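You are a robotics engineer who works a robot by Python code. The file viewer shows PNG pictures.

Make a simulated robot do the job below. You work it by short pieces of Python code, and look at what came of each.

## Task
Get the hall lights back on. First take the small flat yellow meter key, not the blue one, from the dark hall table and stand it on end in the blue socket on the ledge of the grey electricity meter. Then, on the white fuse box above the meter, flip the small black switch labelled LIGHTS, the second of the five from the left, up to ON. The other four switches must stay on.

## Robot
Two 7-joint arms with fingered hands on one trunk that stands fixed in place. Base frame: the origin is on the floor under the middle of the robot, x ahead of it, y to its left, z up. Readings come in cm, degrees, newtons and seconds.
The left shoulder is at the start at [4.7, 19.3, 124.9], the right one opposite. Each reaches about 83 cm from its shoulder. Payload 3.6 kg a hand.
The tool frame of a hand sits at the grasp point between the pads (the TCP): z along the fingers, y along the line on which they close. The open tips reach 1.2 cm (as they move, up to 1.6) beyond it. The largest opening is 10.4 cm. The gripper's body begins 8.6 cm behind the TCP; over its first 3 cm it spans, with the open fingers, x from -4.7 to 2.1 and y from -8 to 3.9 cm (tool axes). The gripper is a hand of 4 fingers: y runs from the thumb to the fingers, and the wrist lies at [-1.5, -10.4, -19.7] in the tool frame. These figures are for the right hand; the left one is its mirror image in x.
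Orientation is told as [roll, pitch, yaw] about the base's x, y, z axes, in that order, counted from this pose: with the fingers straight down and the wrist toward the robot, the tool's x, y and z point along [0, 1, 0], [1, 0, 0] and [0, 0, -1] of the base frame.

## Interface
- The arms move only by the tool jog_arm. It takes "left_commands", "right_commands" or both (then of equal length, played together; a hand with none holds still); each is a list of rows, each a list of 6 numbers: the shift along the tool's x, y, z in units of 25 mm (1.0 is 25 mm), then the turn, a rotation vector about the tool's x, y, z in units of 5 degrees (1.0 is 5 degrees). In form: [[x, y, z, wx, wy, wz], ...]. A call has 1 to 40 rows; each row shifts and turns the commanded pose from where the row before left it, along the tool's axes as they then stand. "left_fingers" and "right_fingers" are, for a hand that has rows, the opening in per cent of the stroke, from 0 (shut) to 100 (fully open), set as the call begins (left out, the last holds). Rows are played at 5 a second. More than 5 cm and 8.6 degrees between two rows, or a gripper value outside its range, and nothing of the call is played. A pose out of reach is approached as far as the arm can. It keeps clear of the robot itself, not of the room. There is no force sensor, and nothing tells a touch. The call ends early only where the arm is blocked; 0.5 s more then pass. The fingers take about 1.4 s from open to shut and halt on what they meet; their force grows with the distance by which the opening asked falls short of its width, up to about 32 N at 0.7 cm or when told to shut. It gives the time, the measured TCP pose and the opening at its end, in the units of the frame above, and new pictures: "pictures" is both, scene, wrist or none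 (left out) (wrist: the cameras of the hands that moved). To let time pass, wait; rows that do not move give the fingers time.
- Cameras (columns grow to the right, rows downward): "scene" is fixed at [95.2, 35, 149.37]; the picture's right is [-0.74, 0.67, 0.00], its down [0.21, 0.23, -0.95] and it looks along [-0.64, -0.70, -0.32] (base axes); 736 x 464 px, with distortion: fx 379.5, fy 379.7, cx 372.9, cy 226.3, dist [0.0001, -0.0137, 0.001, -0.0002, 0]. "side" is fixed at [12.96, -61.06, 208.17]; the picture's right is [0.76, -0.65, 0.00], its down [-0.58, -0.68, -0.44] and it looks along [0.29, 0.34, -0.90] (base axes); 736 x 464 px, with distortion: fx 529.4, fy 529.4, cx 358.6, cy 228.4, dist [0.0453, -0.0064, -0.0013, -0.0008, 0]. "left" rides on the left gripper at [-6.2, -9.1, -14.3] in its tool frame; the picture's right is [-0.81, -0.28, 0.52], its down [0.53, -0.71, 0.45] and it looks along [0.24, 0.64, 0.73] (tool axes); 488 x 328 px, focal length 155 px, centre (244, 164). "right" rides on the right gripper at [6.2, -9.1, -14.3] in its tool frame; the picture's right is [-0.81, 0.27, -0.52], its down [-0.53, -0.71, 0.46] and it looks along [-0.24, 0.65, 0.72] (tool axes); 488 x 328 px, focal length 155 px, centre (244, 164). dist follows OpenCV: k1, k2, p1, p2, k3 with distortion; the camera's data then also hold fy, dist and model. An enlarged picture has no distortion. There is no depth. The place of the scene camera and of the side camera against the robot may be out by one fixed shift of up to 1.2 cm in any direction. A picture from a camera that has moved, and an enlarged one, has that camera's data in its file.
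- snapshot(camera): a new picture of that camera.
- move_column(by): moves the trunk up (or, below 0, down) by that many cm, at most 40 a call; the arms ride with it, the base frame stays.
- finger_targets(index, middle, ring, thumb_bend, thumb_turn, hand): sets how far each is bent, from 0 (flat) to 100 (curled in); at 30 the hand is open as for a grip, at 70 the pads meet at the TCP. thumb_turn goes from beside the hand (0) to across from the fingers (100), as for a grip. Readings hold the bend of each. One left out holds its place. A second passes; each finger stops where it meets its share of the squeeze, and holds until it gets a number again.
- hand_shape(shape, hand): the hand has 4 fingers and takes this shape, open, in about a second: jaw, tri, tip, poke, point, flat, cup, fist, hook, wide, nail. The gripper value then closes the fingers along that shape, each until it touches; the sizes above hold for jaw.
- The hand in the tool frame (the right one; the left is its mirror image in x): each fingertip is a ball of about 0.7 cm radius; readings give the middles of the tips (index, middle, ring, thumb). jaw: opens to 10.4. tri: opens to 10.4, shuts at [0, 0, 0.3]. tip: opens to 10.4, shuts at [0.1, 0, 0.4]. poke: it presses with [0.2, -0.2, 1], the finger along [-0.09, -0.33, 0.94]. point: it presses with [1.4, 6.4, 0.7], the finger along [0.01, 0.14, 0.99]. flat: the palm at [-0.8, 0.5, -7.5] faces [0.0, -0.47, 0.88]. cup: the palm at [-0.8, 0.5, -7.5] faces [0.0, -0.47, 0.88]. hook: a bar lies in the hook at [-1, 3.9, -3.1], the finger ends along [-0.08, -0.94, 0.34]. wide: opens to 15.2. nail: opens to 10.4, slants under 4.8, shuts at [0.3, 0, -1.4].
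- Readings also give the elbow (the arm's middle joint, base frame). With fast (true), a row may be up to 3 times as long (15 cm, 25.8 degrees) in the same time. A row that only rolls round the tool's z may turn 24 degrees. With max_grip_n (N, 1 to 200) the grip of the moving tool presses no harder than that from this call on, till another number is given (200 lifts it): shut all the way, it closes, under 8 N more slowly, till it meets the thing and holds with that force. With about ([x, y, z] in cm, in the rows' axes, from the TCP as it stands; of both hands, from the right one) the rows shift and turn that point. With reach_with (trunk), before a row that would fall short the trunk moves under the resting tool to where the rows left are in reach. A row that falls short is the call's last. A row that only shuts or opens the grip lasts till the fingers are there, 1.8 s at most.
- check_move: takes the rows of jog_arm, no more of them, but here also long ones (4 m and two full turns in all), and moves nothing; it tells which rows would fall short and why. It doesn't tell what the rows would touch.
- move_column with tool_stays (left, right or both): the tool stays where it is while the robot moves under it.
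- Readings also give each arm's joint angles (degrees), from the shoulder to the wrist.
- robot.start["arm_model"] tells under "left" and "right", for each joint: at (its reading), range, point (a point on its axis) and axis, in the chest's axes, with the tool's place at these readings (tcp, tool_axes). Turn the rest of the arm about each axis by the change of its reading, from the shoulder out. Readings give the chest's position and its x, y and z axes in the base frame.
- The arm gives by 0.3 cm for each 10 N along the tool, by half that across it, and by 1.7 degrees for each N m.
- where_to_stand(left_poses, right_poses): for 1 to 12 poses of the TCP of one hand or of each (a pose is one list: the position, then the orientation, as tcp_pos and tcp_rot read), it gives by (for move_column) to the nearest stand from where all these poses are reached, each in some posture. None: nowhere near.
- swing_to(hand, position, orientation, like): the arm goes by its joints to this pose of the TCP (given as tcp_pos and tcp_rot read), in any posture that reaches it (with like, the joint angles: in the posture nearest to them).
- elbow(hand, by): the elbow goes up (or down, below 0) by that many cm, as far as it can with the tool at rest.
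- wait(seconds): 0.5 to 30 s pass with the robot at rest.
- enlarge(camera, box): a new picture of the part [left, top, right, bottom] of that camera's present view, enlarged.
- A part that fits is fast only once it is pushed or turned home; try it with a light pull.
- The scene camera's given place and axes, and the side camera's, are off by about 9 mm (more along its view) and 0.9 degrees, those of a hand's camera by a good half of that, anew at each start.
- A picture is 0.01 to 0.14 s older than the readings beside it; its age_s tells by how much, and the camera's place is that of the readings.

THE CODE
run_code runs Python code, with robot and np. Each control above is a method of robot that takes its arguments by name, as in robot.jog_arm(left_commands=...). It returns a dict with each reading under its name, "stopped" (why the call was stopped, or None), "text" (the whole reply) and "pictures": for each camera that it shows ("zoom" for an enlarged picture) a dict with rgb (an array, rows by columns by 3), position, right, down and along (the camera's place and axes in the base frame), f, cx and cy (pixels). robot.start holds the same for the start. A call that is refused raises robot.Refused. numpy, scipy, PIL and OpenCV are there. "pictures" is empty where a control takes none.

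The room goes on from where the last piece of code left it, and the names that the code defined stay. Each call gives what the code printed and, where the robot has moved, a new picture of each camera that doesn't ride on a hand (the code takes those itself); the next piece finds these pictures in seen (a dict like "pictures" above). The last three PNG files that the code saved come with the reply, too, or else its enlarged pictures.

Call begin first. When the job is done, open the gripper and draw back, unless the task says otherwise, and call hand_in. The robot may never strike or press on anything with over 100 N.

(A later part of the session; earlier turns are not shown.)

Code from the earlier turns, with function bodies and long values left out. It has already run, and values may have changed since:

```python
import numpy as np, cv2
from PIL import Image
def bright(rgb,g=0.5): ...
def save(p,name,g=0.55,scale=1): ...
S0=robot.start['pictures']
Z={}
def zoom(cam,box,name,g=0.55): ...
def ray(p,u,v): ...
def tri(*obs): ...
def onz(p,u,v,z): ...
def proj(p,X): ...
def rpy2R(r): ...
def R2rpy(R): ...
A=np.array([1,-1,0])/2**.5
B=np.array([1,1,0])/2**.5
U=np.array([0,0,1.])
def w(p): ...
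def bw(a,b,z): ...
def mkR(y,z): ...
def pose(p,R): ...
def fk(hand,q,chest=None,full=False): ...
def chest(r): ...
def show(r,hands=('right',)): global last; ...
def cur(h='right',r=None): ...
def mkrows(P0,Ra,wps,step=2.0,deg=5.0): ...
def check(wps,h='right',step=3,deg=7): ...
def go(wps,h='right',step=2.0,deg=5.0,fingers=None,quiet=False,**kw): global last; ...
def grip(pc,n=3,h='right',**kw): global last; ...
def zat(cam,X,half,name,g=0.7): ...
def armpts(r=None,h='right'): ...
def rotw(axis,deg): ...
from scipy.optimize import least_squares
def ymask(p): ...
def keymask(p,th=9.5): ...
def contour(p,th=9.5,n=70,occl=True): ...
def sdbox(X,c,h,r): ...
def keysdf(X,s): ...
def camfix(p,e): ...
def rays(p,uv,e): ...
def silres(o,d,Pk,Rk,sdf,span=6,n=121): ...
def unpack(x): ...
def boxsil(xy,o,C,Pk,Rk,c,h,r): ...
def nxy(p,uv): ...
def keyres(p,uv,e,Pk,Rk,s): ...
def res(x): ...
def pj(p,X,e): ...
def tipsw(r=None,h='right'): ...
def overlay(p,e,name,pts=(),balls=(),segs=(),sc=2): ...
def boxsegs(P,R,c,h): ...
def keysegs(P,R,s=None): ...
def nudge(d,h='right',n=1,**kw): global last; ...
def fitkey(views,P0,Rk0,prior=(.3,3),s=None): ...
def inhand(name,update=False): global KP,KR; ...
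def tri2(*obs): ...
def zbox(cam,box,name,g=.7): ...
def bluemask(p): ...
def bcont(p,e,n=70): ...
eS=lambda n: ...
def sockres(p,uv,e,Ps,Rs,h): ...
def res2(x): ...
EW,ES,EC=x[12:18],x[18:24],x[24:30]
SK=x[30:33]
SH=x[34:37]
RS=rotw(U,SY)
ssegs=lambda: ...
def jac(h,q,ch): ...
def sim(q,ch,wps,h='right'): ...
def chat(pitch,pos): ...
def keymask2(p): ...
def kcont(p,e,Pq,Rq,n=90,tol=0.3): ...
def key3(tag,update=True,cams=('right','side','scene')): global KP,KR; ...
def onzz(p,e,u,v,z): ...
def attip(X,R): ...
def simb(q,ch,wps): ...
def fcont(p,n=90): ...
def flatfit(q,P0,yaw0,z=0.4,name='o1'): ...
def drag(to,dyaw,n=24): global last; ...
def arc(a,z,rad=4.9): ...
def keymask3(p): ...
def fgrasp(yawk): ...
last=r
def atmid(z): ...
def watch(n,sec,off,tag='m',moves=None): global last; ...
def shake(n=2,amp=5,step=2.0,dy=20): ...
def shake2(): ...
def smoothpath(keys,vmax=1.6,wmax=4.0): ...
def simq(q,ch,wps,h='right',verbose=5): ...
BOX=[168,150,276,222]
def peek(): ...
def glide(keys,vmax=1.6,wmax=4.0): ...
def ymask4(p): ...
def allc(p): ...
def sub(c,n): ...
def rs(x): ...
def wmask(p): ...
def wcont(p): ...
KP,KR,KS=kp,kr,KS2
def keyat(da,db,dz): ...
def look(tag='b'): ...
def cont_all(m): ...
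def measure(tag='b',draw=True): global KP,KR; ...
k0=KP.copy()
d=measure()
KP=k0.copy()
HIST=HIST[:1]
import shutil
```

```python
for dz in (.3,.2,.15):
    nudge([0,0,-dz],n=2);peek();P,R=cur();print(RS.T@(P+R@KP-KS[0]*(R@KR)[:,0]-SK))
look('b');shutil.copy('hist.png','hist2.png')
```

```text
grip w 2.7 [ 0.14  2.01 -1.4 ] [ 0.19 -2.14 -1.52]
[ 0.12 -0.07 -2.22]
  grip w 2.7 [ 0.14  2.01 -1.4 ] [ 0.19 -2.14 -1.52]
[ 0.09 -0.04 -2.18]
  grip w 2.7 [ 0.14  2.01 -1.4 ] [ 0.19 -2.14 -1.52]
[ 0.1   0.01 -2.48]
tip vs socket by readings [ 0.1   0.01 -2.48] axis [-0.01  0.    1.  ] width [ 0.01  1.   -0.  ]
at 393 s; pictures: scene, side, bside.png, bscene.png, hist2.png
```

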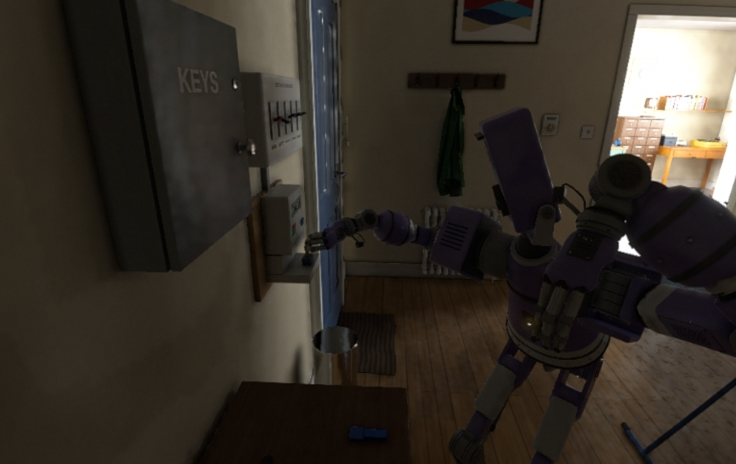

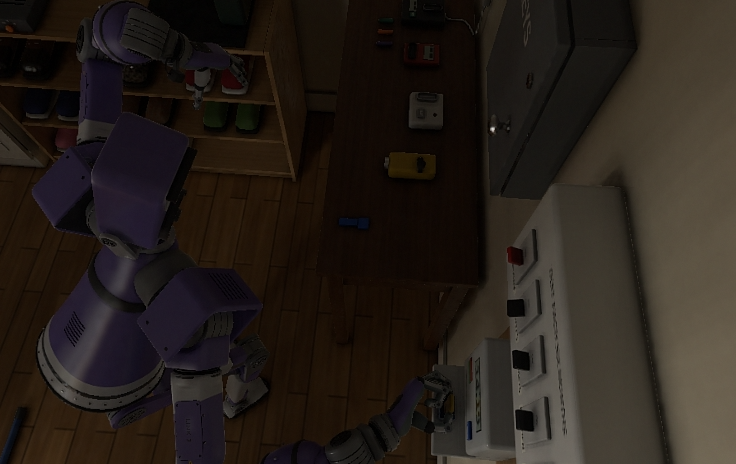

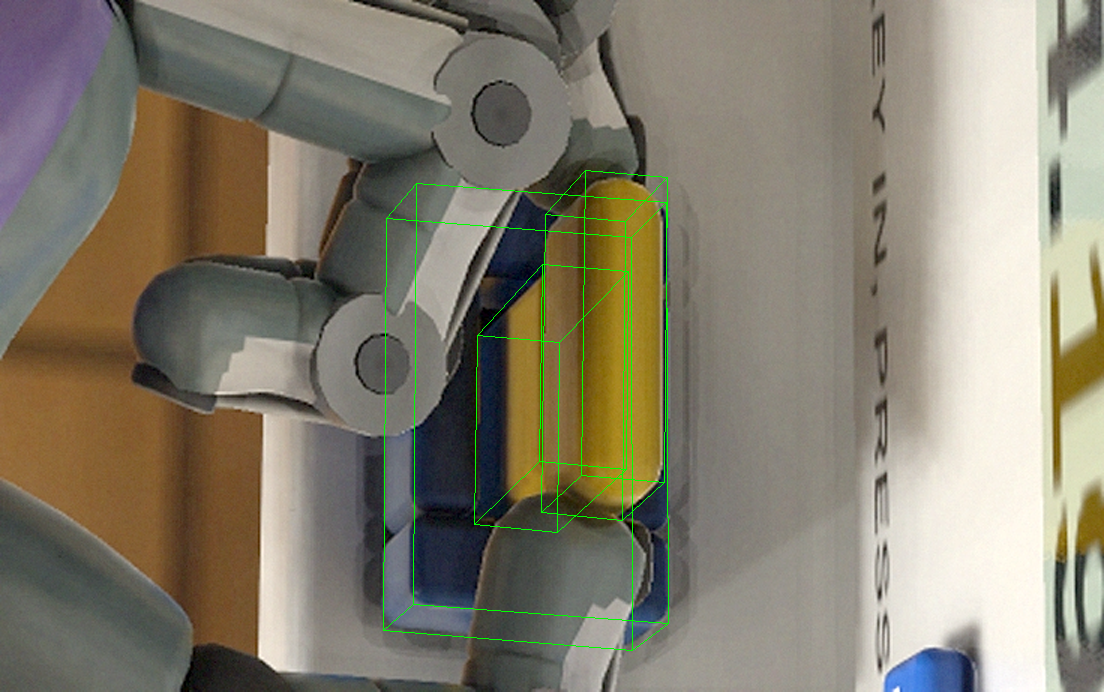

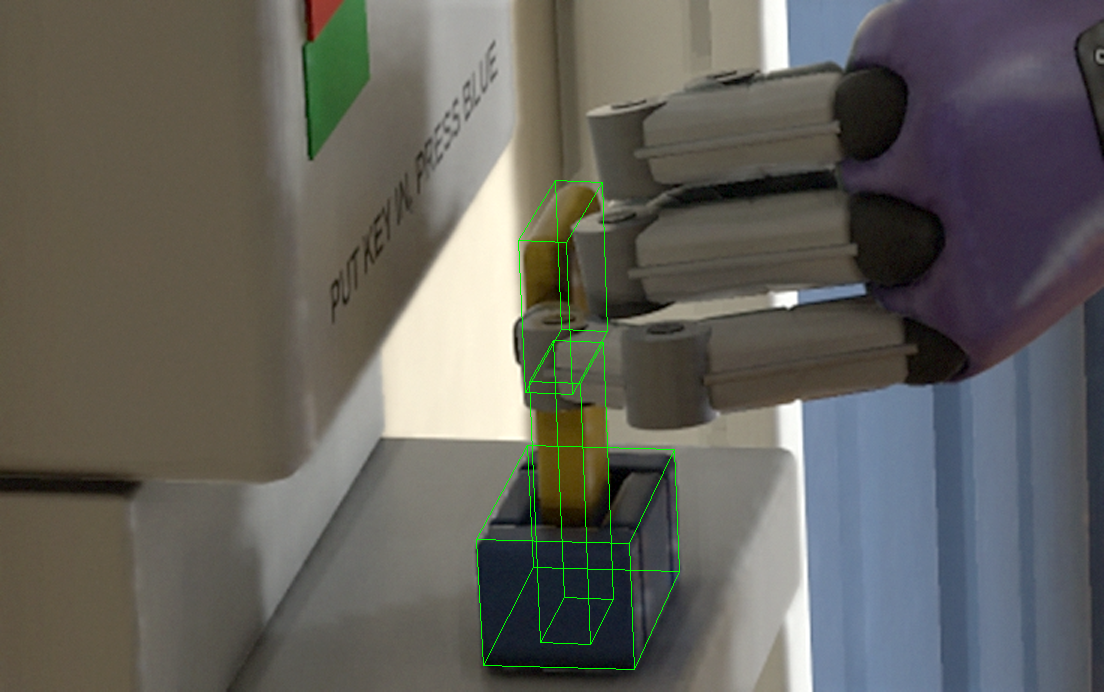

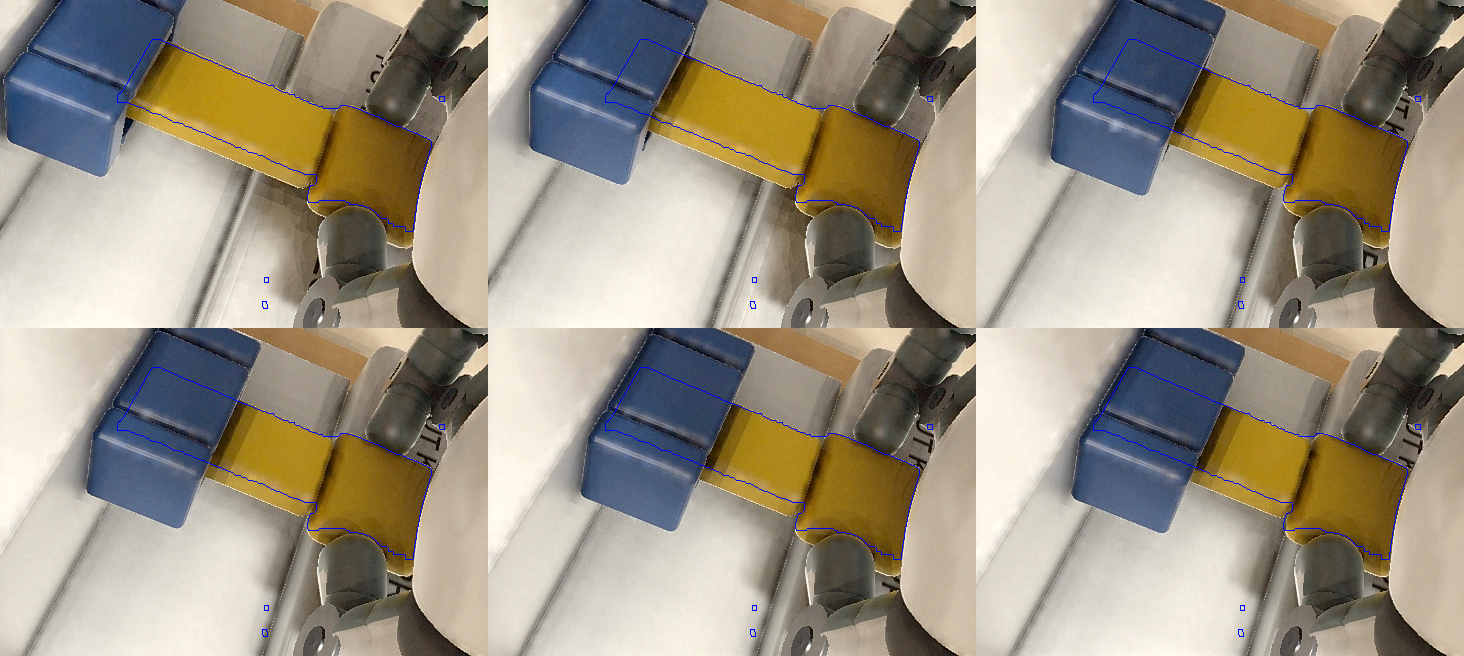

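```python
grip(45,6)
q=robot.enlarge(camera='right',box=BOX)['pictures']['zoom'];save(q,'rel.png',.7)
P,R=cur();glide([(P-9*RS[:,0],R)],vmax=.8)
zbox('scene',[280,222,350,275],'v1');zbox('side',[412,380,482,430],'v2')
```

```text
45 w 4.61 [[0.11, 3.0, -1.37], [-0.93, -0.46, -4.73], [-2.56, -0.76, -5.63], [0.11, -3.15, -1.42]] [61.0, 93.0, 95.0, 39.0, 100.0] None
t 399.0 stopped: None
right pos [29.47, -54.78, 104.07] wall [ 59.57 -17.9  104.07] rot [-77.9, -1.9, 45.3] w 4.61 q [-29.8, 27.9, 88.3, 132.1, 104.9, -36.3, -104.9] elbow(w) [ 15.33 -36.18  97.94]
chest [6.52, 0.01, 111.18] 32.6 [-33.0, 20.6]
  err [0.14 0.1  0.04] [ 0.07  0.07 -0.1 ]
  rows 16 took 3.5
at 399 s; pictures: scene, side, rel.png, v1.png, v2.png
```

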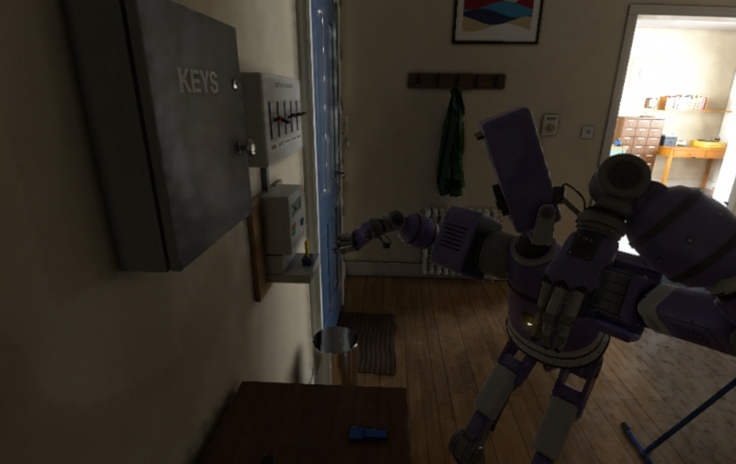

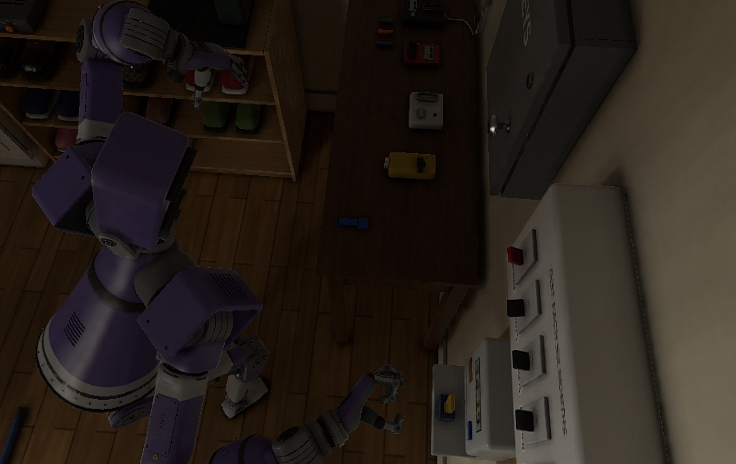

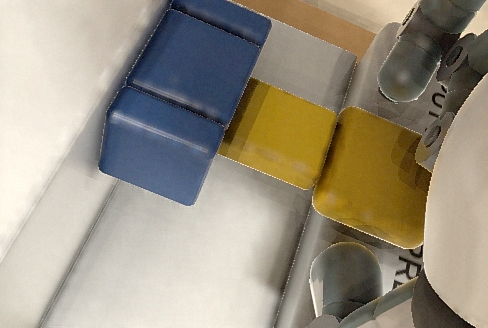

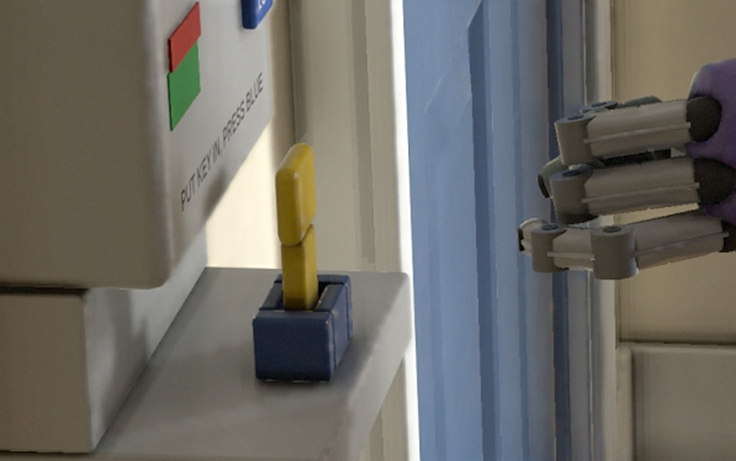

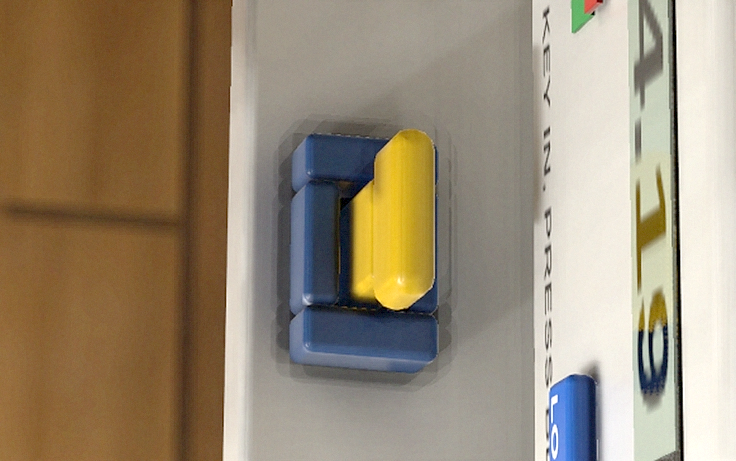

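```python
r=robot.move_column(by=31);show(r,('left','right'));armpts()
zbox('scene',[255,98,319,140],'w1');zbox('side',[490,240,560,375],'w2')
p=robot.snapshot(camera='right')['pictures']['right'];save(p,'r.png',0.7,2)
```

```text
t 402.1 stopped: None
left pos [40.09, 17.88, 137.5] wall [ 15.7   40.99 137.5 ] rot [-0.5, 4.9, -0.3] w 10.39 q [111.2, 45.1, -55.1, 105.7, 83.7, -114.1, 55.7] elbow(w) [-12.19  44.11 138.85]
right pos [29.43, -54.84, 124.57] wall [ 59.59 -17.97 124.57] rot [-77.6, -2.0, 45.2] w 4.62 q [-26.2, 36.7, 73.5, 129.4, 77.6, -52.4, -90.3] elbow(w) [ 20.36 -36.83 111.36]
chest [-1.67, 0.05, 131.64] 6.7 [-53.6, 0.0]
arm pts wall frame [[13.8, -13.4, 131.4], [20.1, -36.6, 111.4], [28.1, -35.4, 116.7], [40.7, -28.6, 130.0]]
at 402 s; pictures: scene, side, w1.png, w2.png, r.png
```

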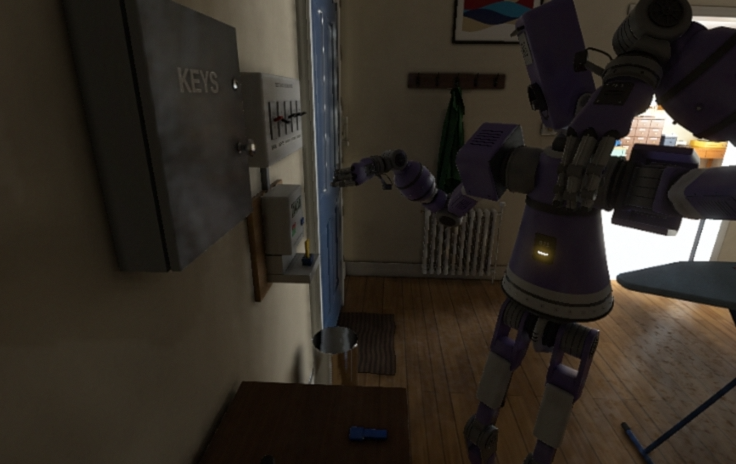

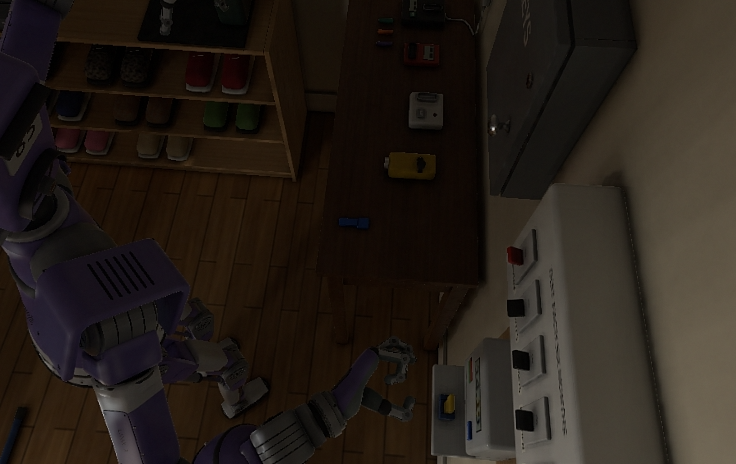

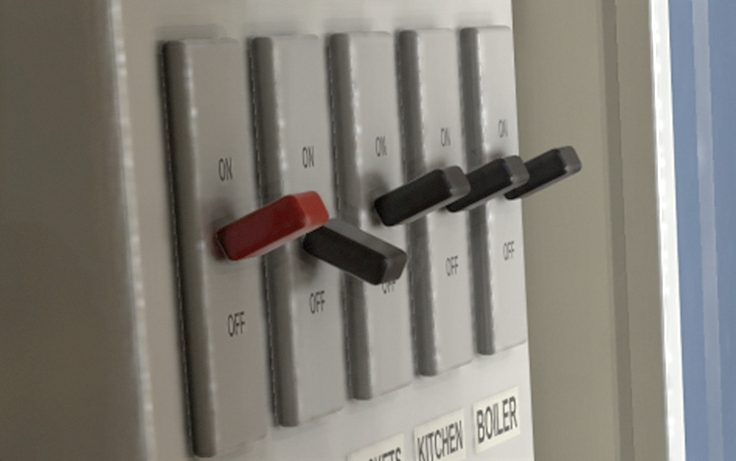

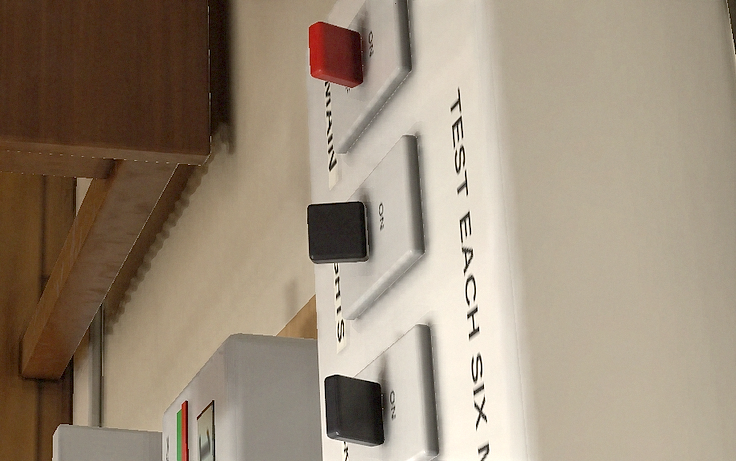

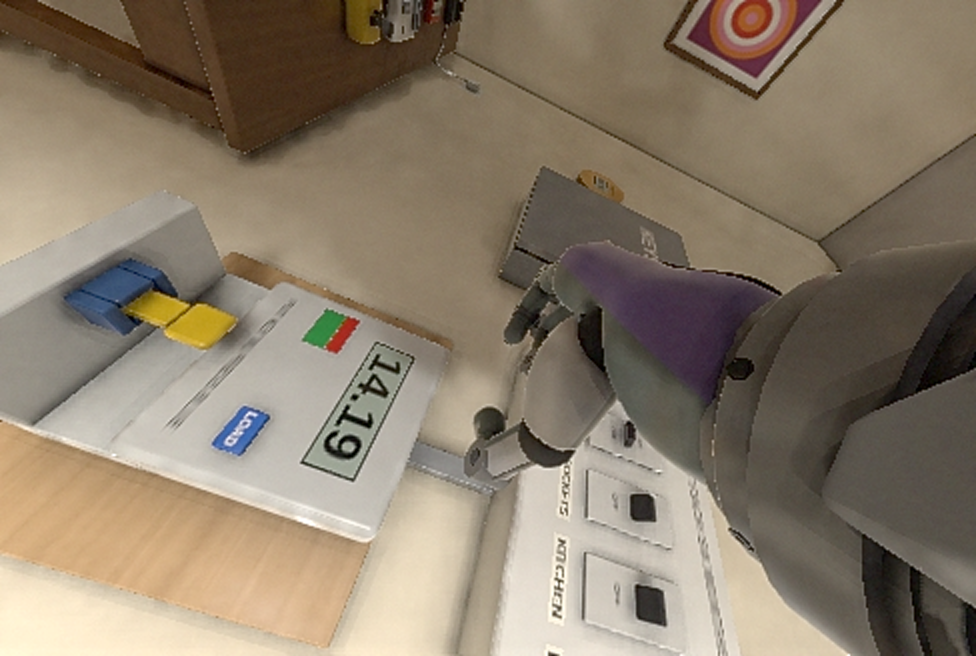

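```python
w1,w2=Z['w1'],Z['w2']
for n,a,b in [('LIGHTS tip top',(309,233),(397,255)),('LIGHTS root top',(364,231),(328,222)),('MAIN tip top',(321,51),(306,193)),('MAIN root',(359,59),(232,228)),('SOCKETS tip top',(338,406),(450,168))]:
    X,e_=tri2((w2,ES,*a),(w1,EC,*b));print(n,w(X),e_)
    if n=='LIGHTS tip top':LT=X
r=robot.hand_shape(shape='point',hand='right');show(r);print(r['right_fingertips'])
```

```text
LIGHTS tip top [ 69.02 -11.52 142.17] [0.13, 0.13]
LIGHTS root top [ 70.75 -11.56 142.94] [0.07, 0.07]
MAIN tip top [ 69.32  -4.88 143.86] [0.14, 0.14]
MAIN root [ 71.01  -4.72 143.06] [0.18, 0.18]
SOCKETS tip top [ 69.26 -18.28 144.  ] [0.12, 0.12]
t 403.7 stopped: None
right pos [29.47, -54.85, 124.68] wall [ 59.62 -17.95 124.68] rot [-77.6, -2.1, 45.2] w 0.0 q [-26.2, 36.7, 73.5, 129.4, 77.6, -52.3, -90.3] elbow(w) [ 20.24 -36.78 111.14]
chest [-1.74, 0.05, 131.57] 6.6 [-53.6, 0.0]
[[1.3, 6.1, 0.17], [-1.0, -0.8, -5.19], [-2.51, -1.07, -5.74], [1.9, 3.39, -2.73]]
at 404 s; pictures: scene, side
```

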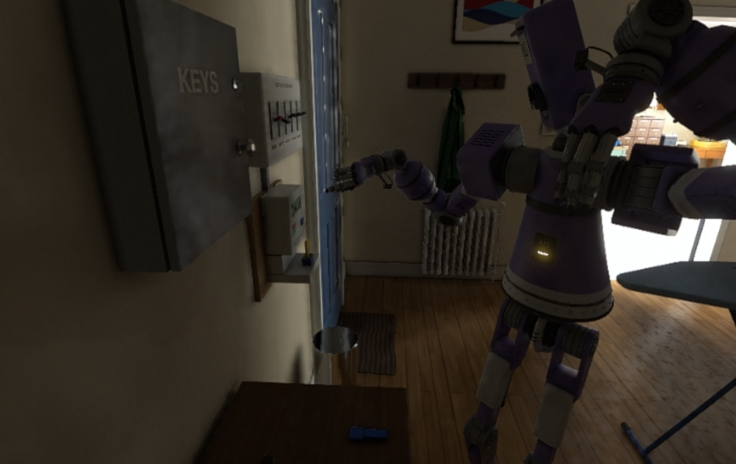

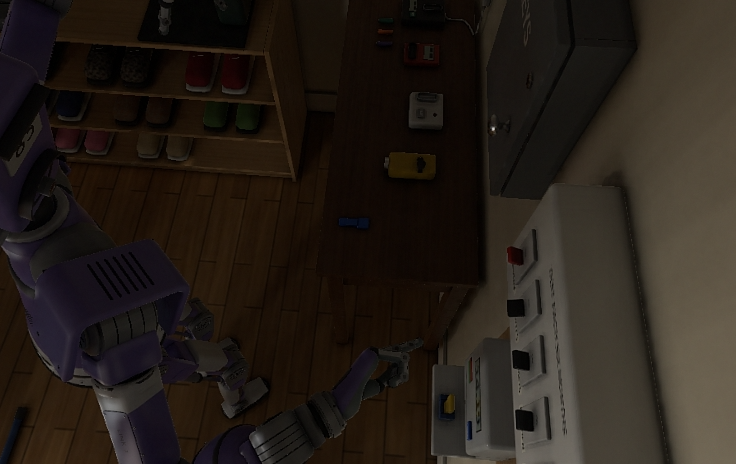

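```python
TIP=np.array(last['right_fingertips'][0]);t_=np.radians(12)
Rsw=mkR(U,A*np.cos(t_)+U*np.sin(t_))
keys=[attip(bw(64,-11.55,139.9),Rsw)]
simq(last['right_joint angles'],chest(last),smoothpath([cur()]+keys+[attip(bw(69.5,-11.55,139.9),Rsw),attip(bw(69.5,-11.55,142),Rsw)]),verbose=6)
if glide(keys):
    armpts();print(w(tipsw()[0]),last['right_fingertips'])
    q=zbox('scene',[255,98,335,150],'w3');overlay(q,EC,'w3',balls=tipsw(),sc=1.5)
    q=zbox('side',[440,260,560,350],'w4');overlay(q,ES,'w4',balls=tipsw(),sc=1.5)
    q=zat('right',LT,60,'w5');overlay(q,EW,'w5',balls=tipsw(),pts=[LT])
```

```text
5 [-19.  32.  72. 128.  83. -45. -89.] elbow [-10. -38. 108.] wrist(w) [ 41. -29. 128.]
    11 [ -5.  23.  65. 127.  87. -30. -86.] elbow [ -4. -34. 104.] wrist(w) [ 42. -27. 124.]
    17 [ 10.  13.  56. 124.  93. -17. -92.] elbow [  4. -29. 102.] wrist(w) [ 44. -21. 121.]
    23 [  27.    3.   54.  119.  104.  -18. -109.] elbow [ 13. -23. 103.] wrist(w) [ 47. -15. 120.]
    29 [  38.    6.   56.  105.  108.  -23. -118.] elbow [ 18. -25. 106.] wrist(w) [ 53. -14. 120.]
    31 [  37.    8.   54.  106.  105.  -20. -115.] elbow [ 17. -26. 106.] wrist(w) [ 53. -14. 122.]
  n 32 max step [3.6 1.9 1.6 5.  2.2 2.6 3.4] cam 9.1
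t 409.5 stopped: None
right pos [36.95, -54.99, 133.79] wall [ 65.01 -12.76 133.79] rot [-179.9, -77.7, 135.3] w 0.0 q [28.4, 2.0, 54.2, 117.4, 106.1, -18.2, -112.0] elbow(w) [ 25.35  -6.55 103.  ]
chest [-1.72, 0.06, 131.57] 6.6 [-53.6, 0.0]
  err [ 0.    0.13 -0.11] [-0.23 -0.2   0.4 ]
  rows 27 took 5.8
arm pts wall frame [[13.8, -13.4, 131.3], [25.5, -6.6, 103.1], [34.0, -8.8, 106.9], [48.0, -14.4, 119.5]]
[ 64.02 -11.56 139.63] [[1.2, 5.92, 0.28], [-0.92, -0.69, -5.78], [-2.51, -0.96, -6.23], [1.81, 3.07, -2.66]]
at 410 s; pictures: scene, side, w3.png, w4.png, w5.png
```

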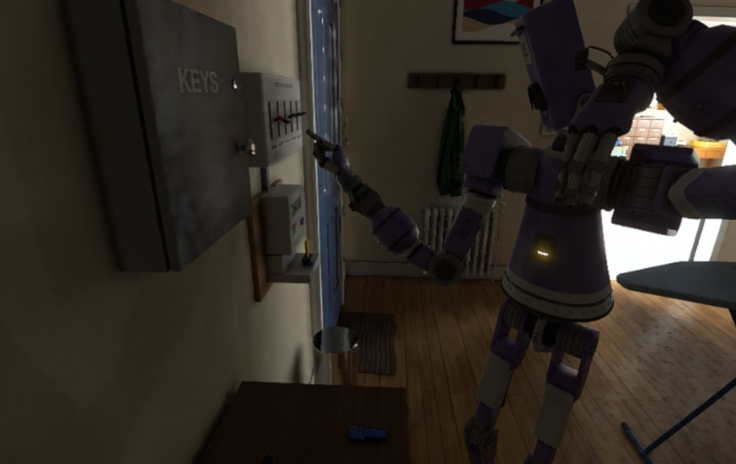

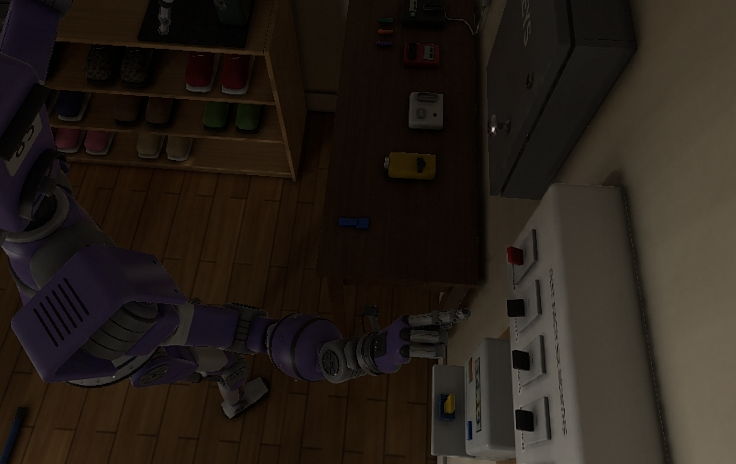

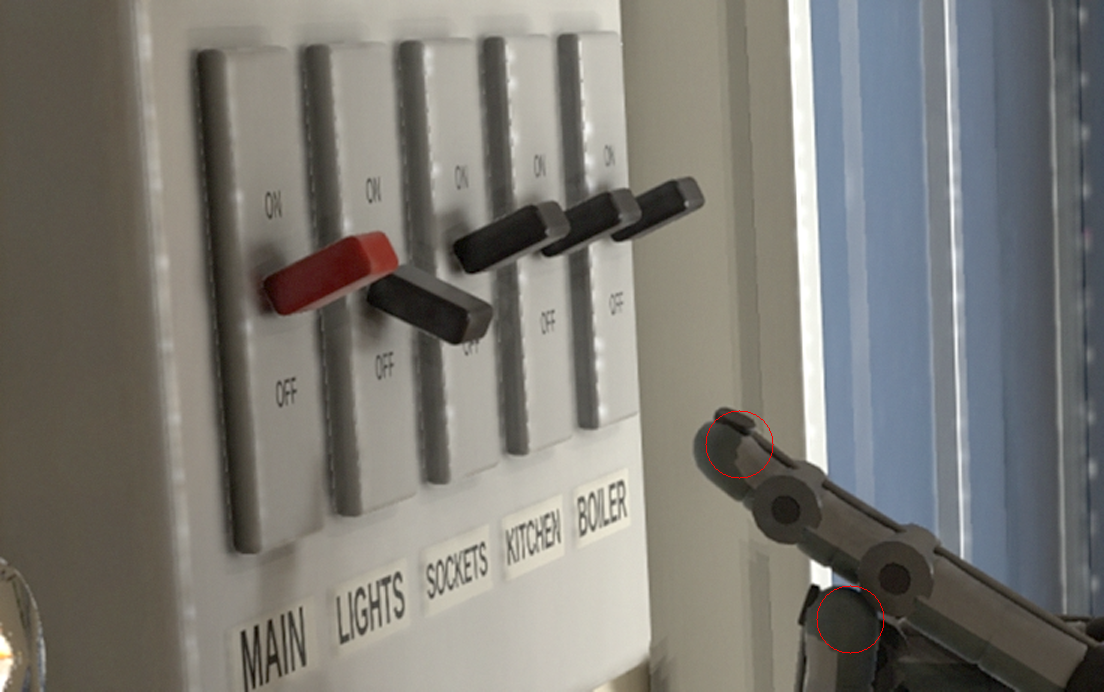

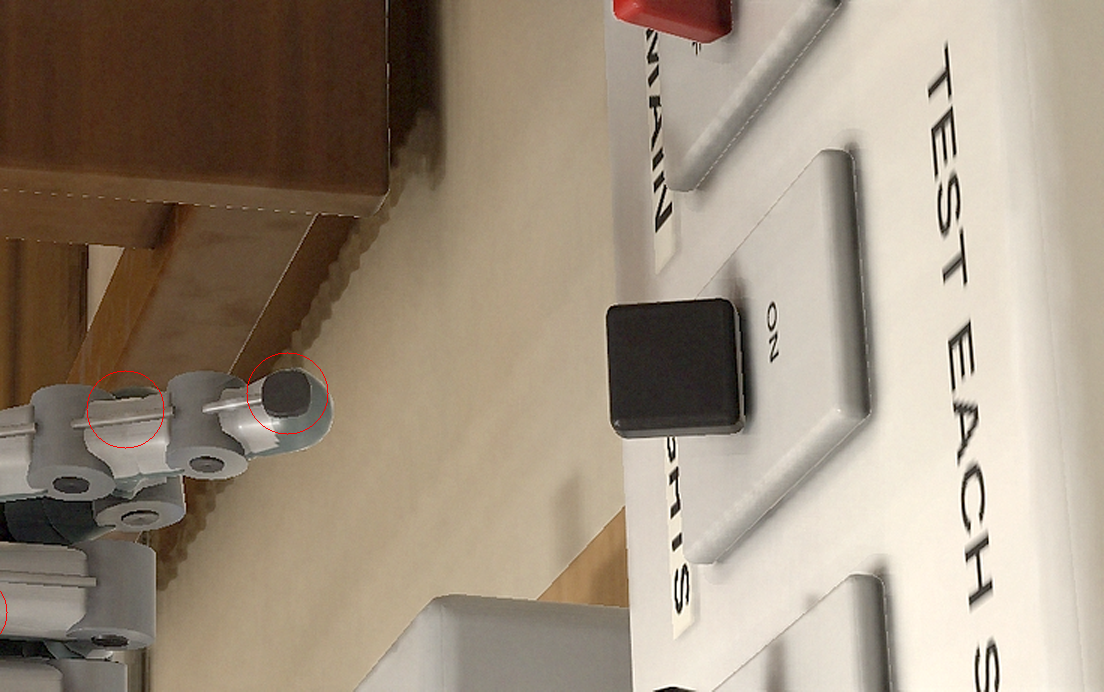

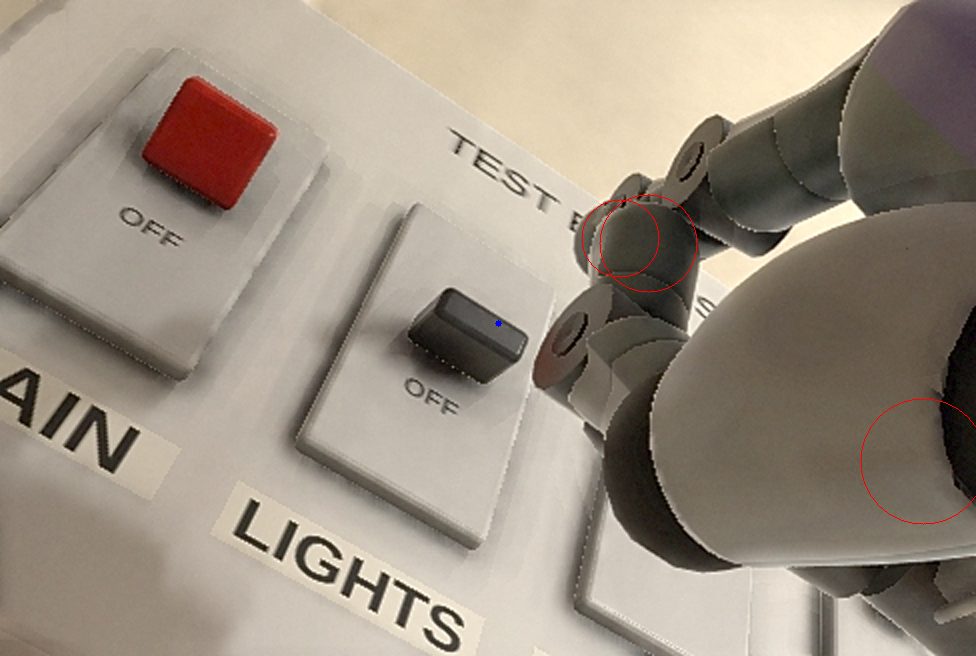

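```python
TIP=np.array(last['right_fingertips'][0])
glide([attip(bw(69.3,-11.35,140.0),Rsw)],vmax=.8);print(w(tipsw()[0]))
q=zbox('scene',[255,98,335,150],'w3');overlay(q,EC,'w3',balls=tipsw(),sc=1.5)
q=zbox('side',[460,265,560,345],'w4');overlay(q,ES,'w4',balls=tipsw(),sc=1.5)
```

```text
t 412.0 stopped: None
right pos [40.72, -58.76, 134.39] wall [ 70.34 -12.76 134.39] rot [179.8, -78.2, 135.1] w 0.0 q [37.5, 5.3, 55.7, 105.7, 107.9, -22.5, -119.0] elbow(w) [ 29.3   -5.16 105.8 ]
chest [-1.73, 0.05, 131.57] 6.6 [-53.6, 0.0]
  err [-0.08 -0.21  0.24] [ 0.17  0.11 -0.1 ]
  rows 11 took 2.5
[ 69.41 -11.56 140.24]
at 412 s; pictures: scene, side, w3.png, w4.png
```

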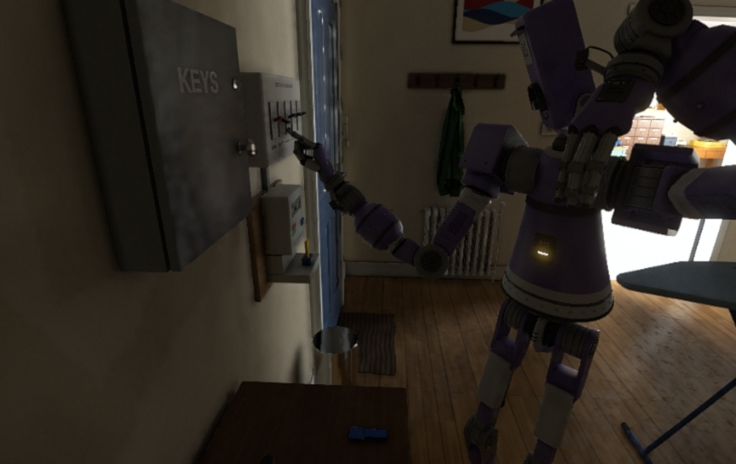

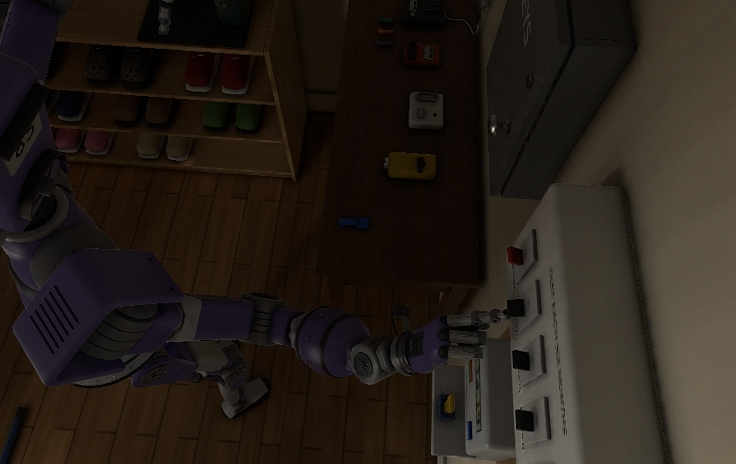

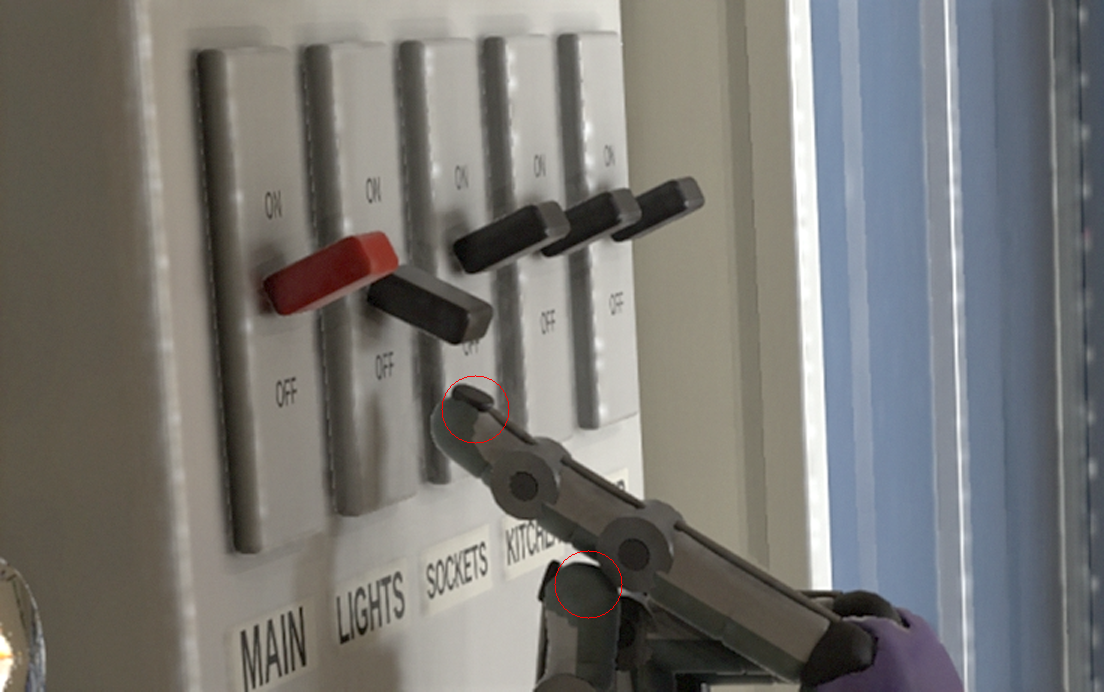

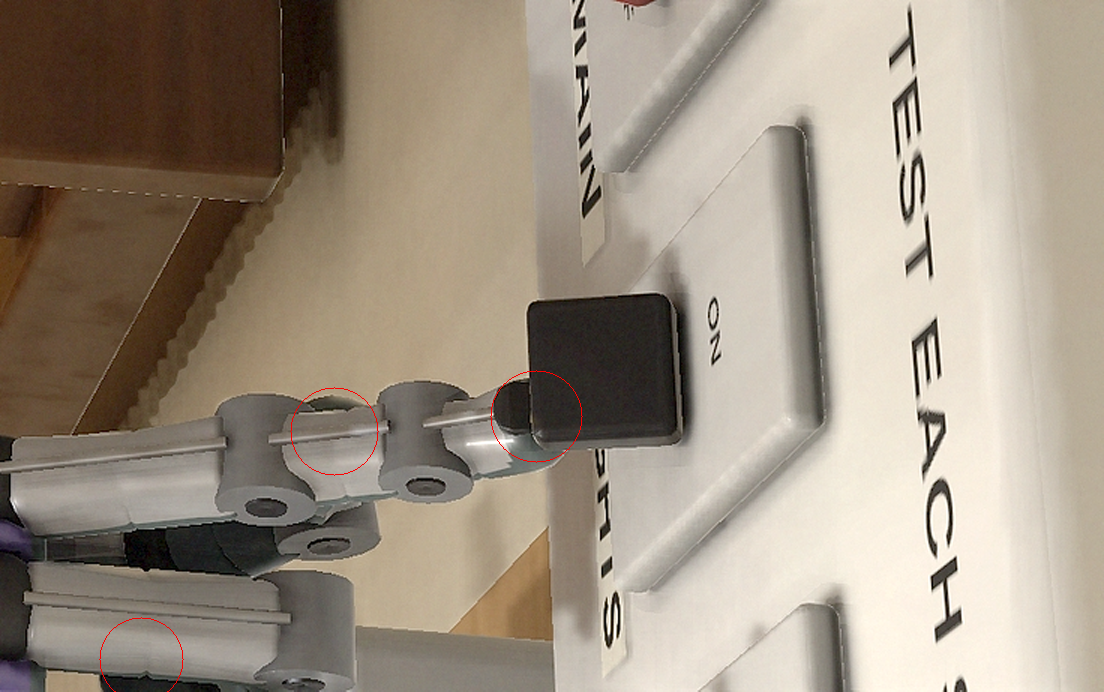

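```python
nudge(0.3*A+0.2*B,n=1)
r=nudge(2.1*U,n=7);show(r);print(w(tipsw()[0]),r['right_fingertips'][0],r['right_bend'])
q=zbox('scene',[255,98,335,150],'w3');q=zbox('side',[460,265,560,345],'w4')
```

```text
t 414.6 stopped: None
right pos [40.92, -58.73, 136.32] wall [ 70.46 -12.59 136.32] rot [-180.0, -78.3, 135.0] w 9.61 q [36.6, 8.7, 51.9, 106.5, 105.0, -17.4, -114.3] elbow(w) [ 30.77  -6.79 106.01]
chest [-1.7, 0.04, 131.55] 6.7 [-53.6, 0.0]
[ 69.07 -11.2  142.45] [1.39, 6.28, -0.12] [29.0, 100.0, 100.0, 98.0, 87.0]
at 415 s; pictures: scene, side, w3.png, w4.png
```

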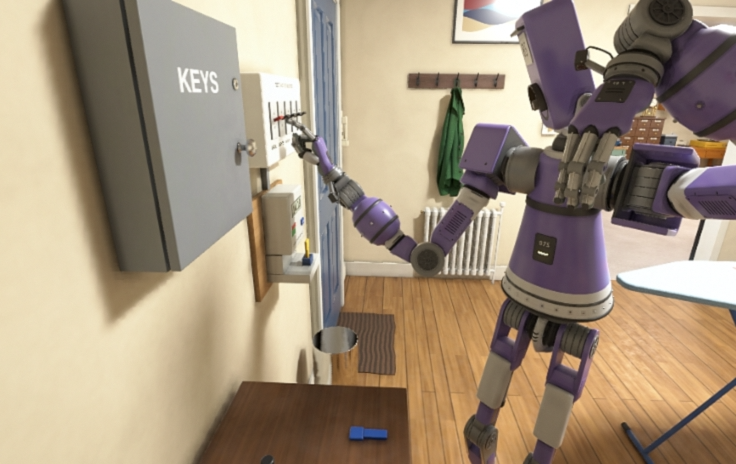

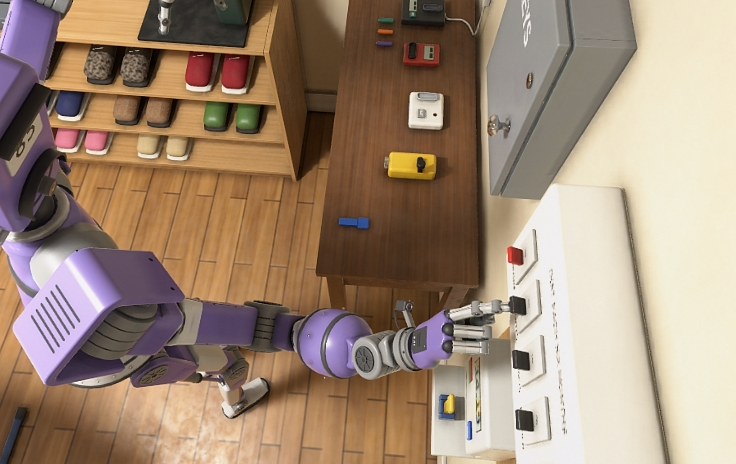

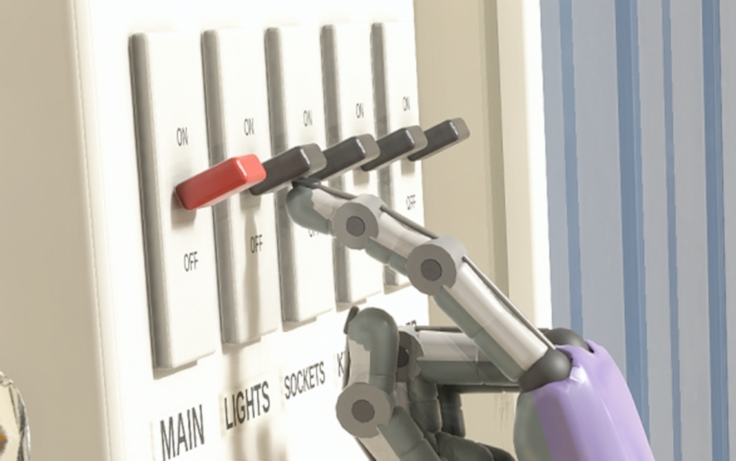

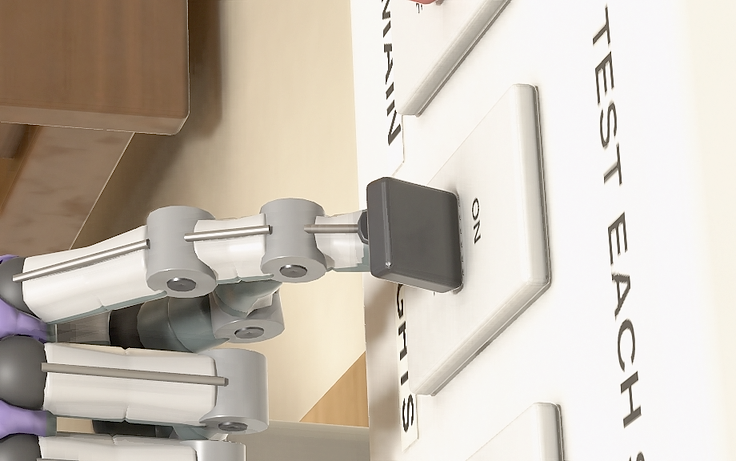

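```python
nudge(-0.6*U-1.5*A,n=3)
P,R=cur();glide([(P-6*A,R),(P-13*A-8*B+1*U,R)],vmax=1.4)
r=robot.hand_shape(shape='jaw',hand='right');last=r
grip(100,4,max_grip_n=200)
last=robot.wait(seconds=4);show(last,('left','right'));print([w(x).round(1).tolist() for x in tipsw()])
zbox('scene',[245,90,335,150],'e1',1.0);zbox('scene',[270,215,350,285],'e2',1.0)
p=robot.snapshot(camera='side')['pictures']['side'];im=np.hstack([bright(S0['side']['rgb'],.55),p['rgb']]);Image.fromarray(im).save('e3.png')
```

```text
t 419.1 stopped: None
right pos [25.07, -54.1, 136.7] wall [ 55.98 -20.53 136.7 ] rot [179.7, -78.3, 135.2] w 0.0 q [-6.9, 16.7, 57.4, 136.3, 114.2, 8.8, -92.4] elbow(w) [ 18.25 -25.32 102.47]
chest [-1.69, 0.05, 131.53] 6.8 [-53.6, 0.0]
  err [-0.08 -0.04 -0.07] [-0.01 -0.13  0.01]
  rows 16 took 3.6
100 w 10.13 [[0.56, 5.95, 0.34], [-1.13, 5.94, 0.4], [-2.7, 5.97, 0.01], [0.02, -5.93, 0.14]] [30.0, 30.0, 30.0, 30.0, 97.0] None
t 425.0 stopped: None
left pos [39.84, 17.92, 137.62] wall [ 15.5   40.84 137.62] rot [-0.5, 4.6, -0.3] w 10.39 q [111.5, 45.1, -54.9, 105.9, 83.8, -114.2, 55.8] elbow(w) [-12.16  44.22 138.91]
right pos [25.09, -54.11, 136.68] wall [ 56.   -20.52 136.68] rot [179.7, -78.3, 135.2] w 10.13 q [-6.8, 16.7, 57.4, 136.3, 114.2, 8.8, -92.4] elbow(w) [ 18.25 -25.32 102.47]
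chest [-1.69, 0.05, 131.53] 6.8 [-53.6, 0.0]
[[55.1, -20.0, 142.6], [55.2, -21.7, 142.6], [54.8, -23.2, 142.5], [57.3, -20.5, 130.9]]
at 425 s; pictures: scene, side, e1.png, e2.png, e3.png
```

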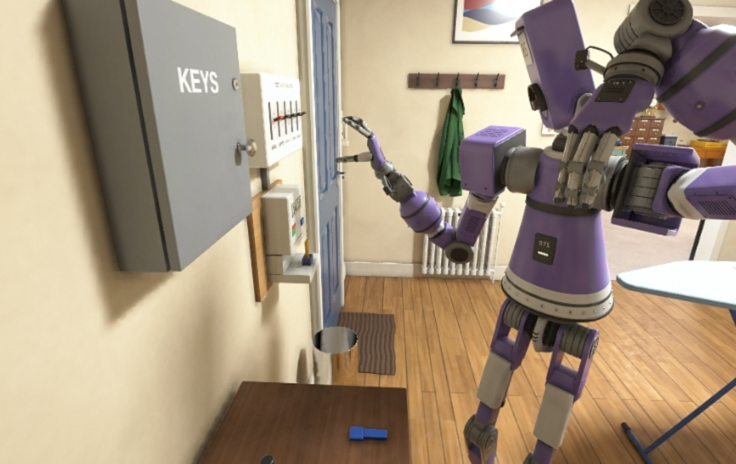

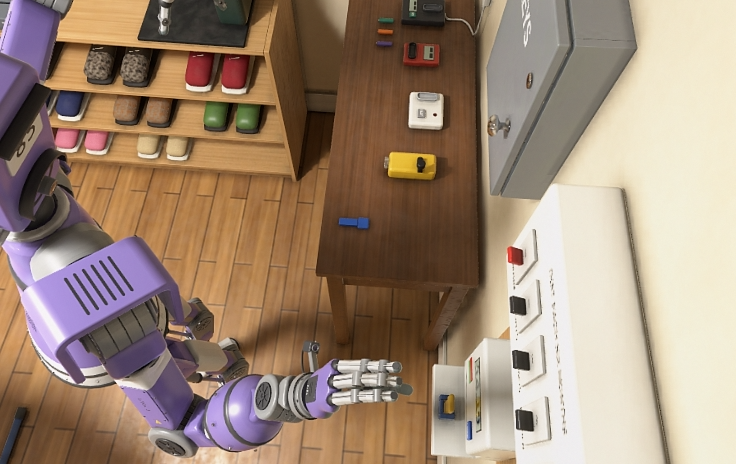

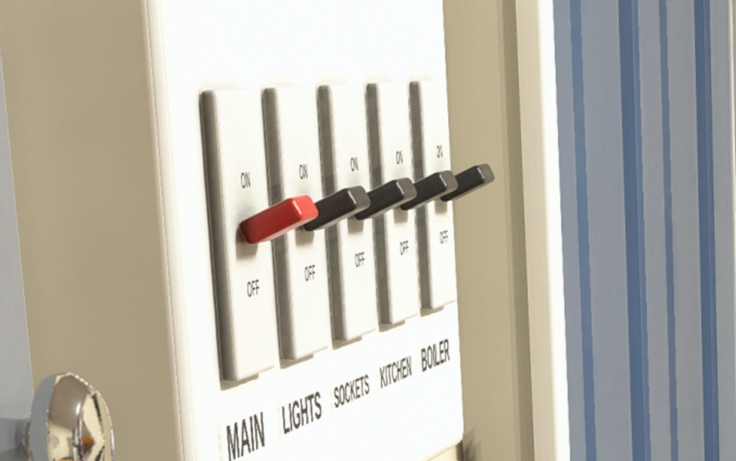

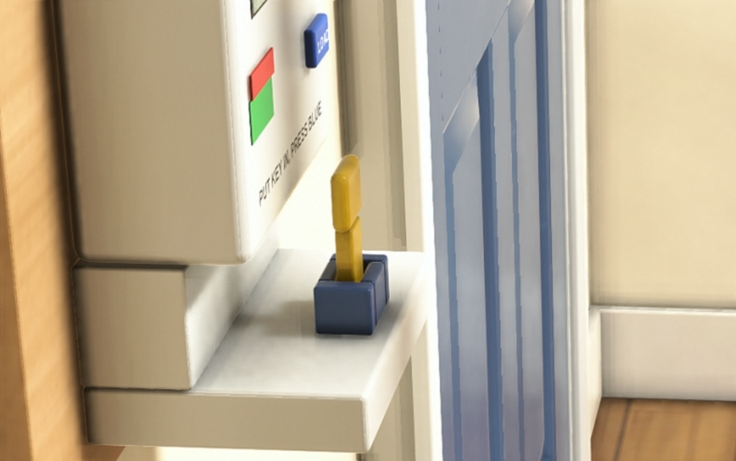

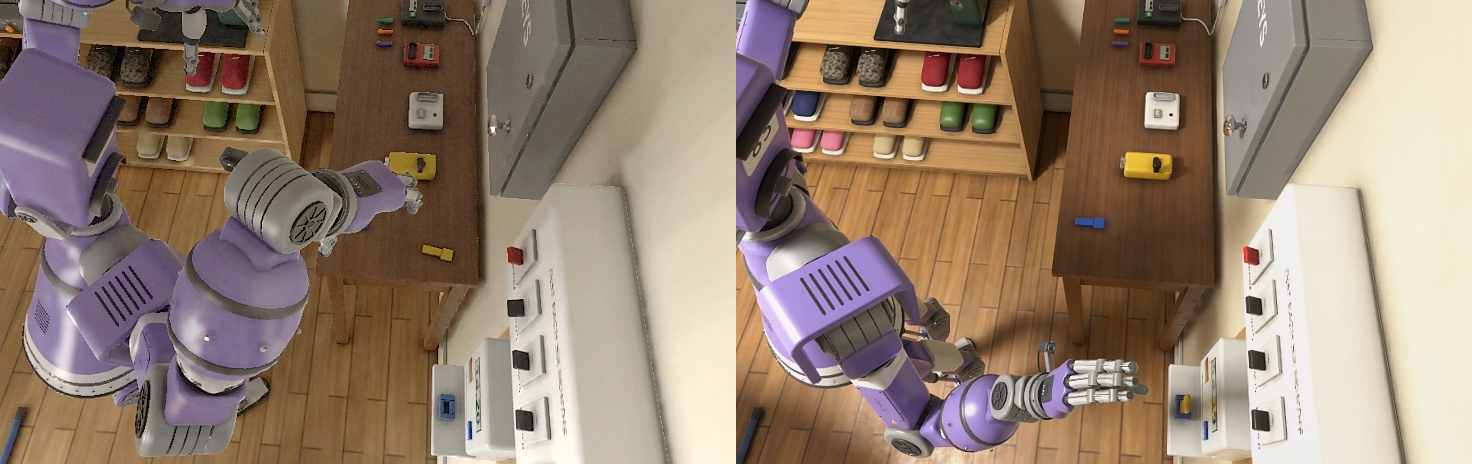

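Request:
hand_in()

```text
Handed in.
```

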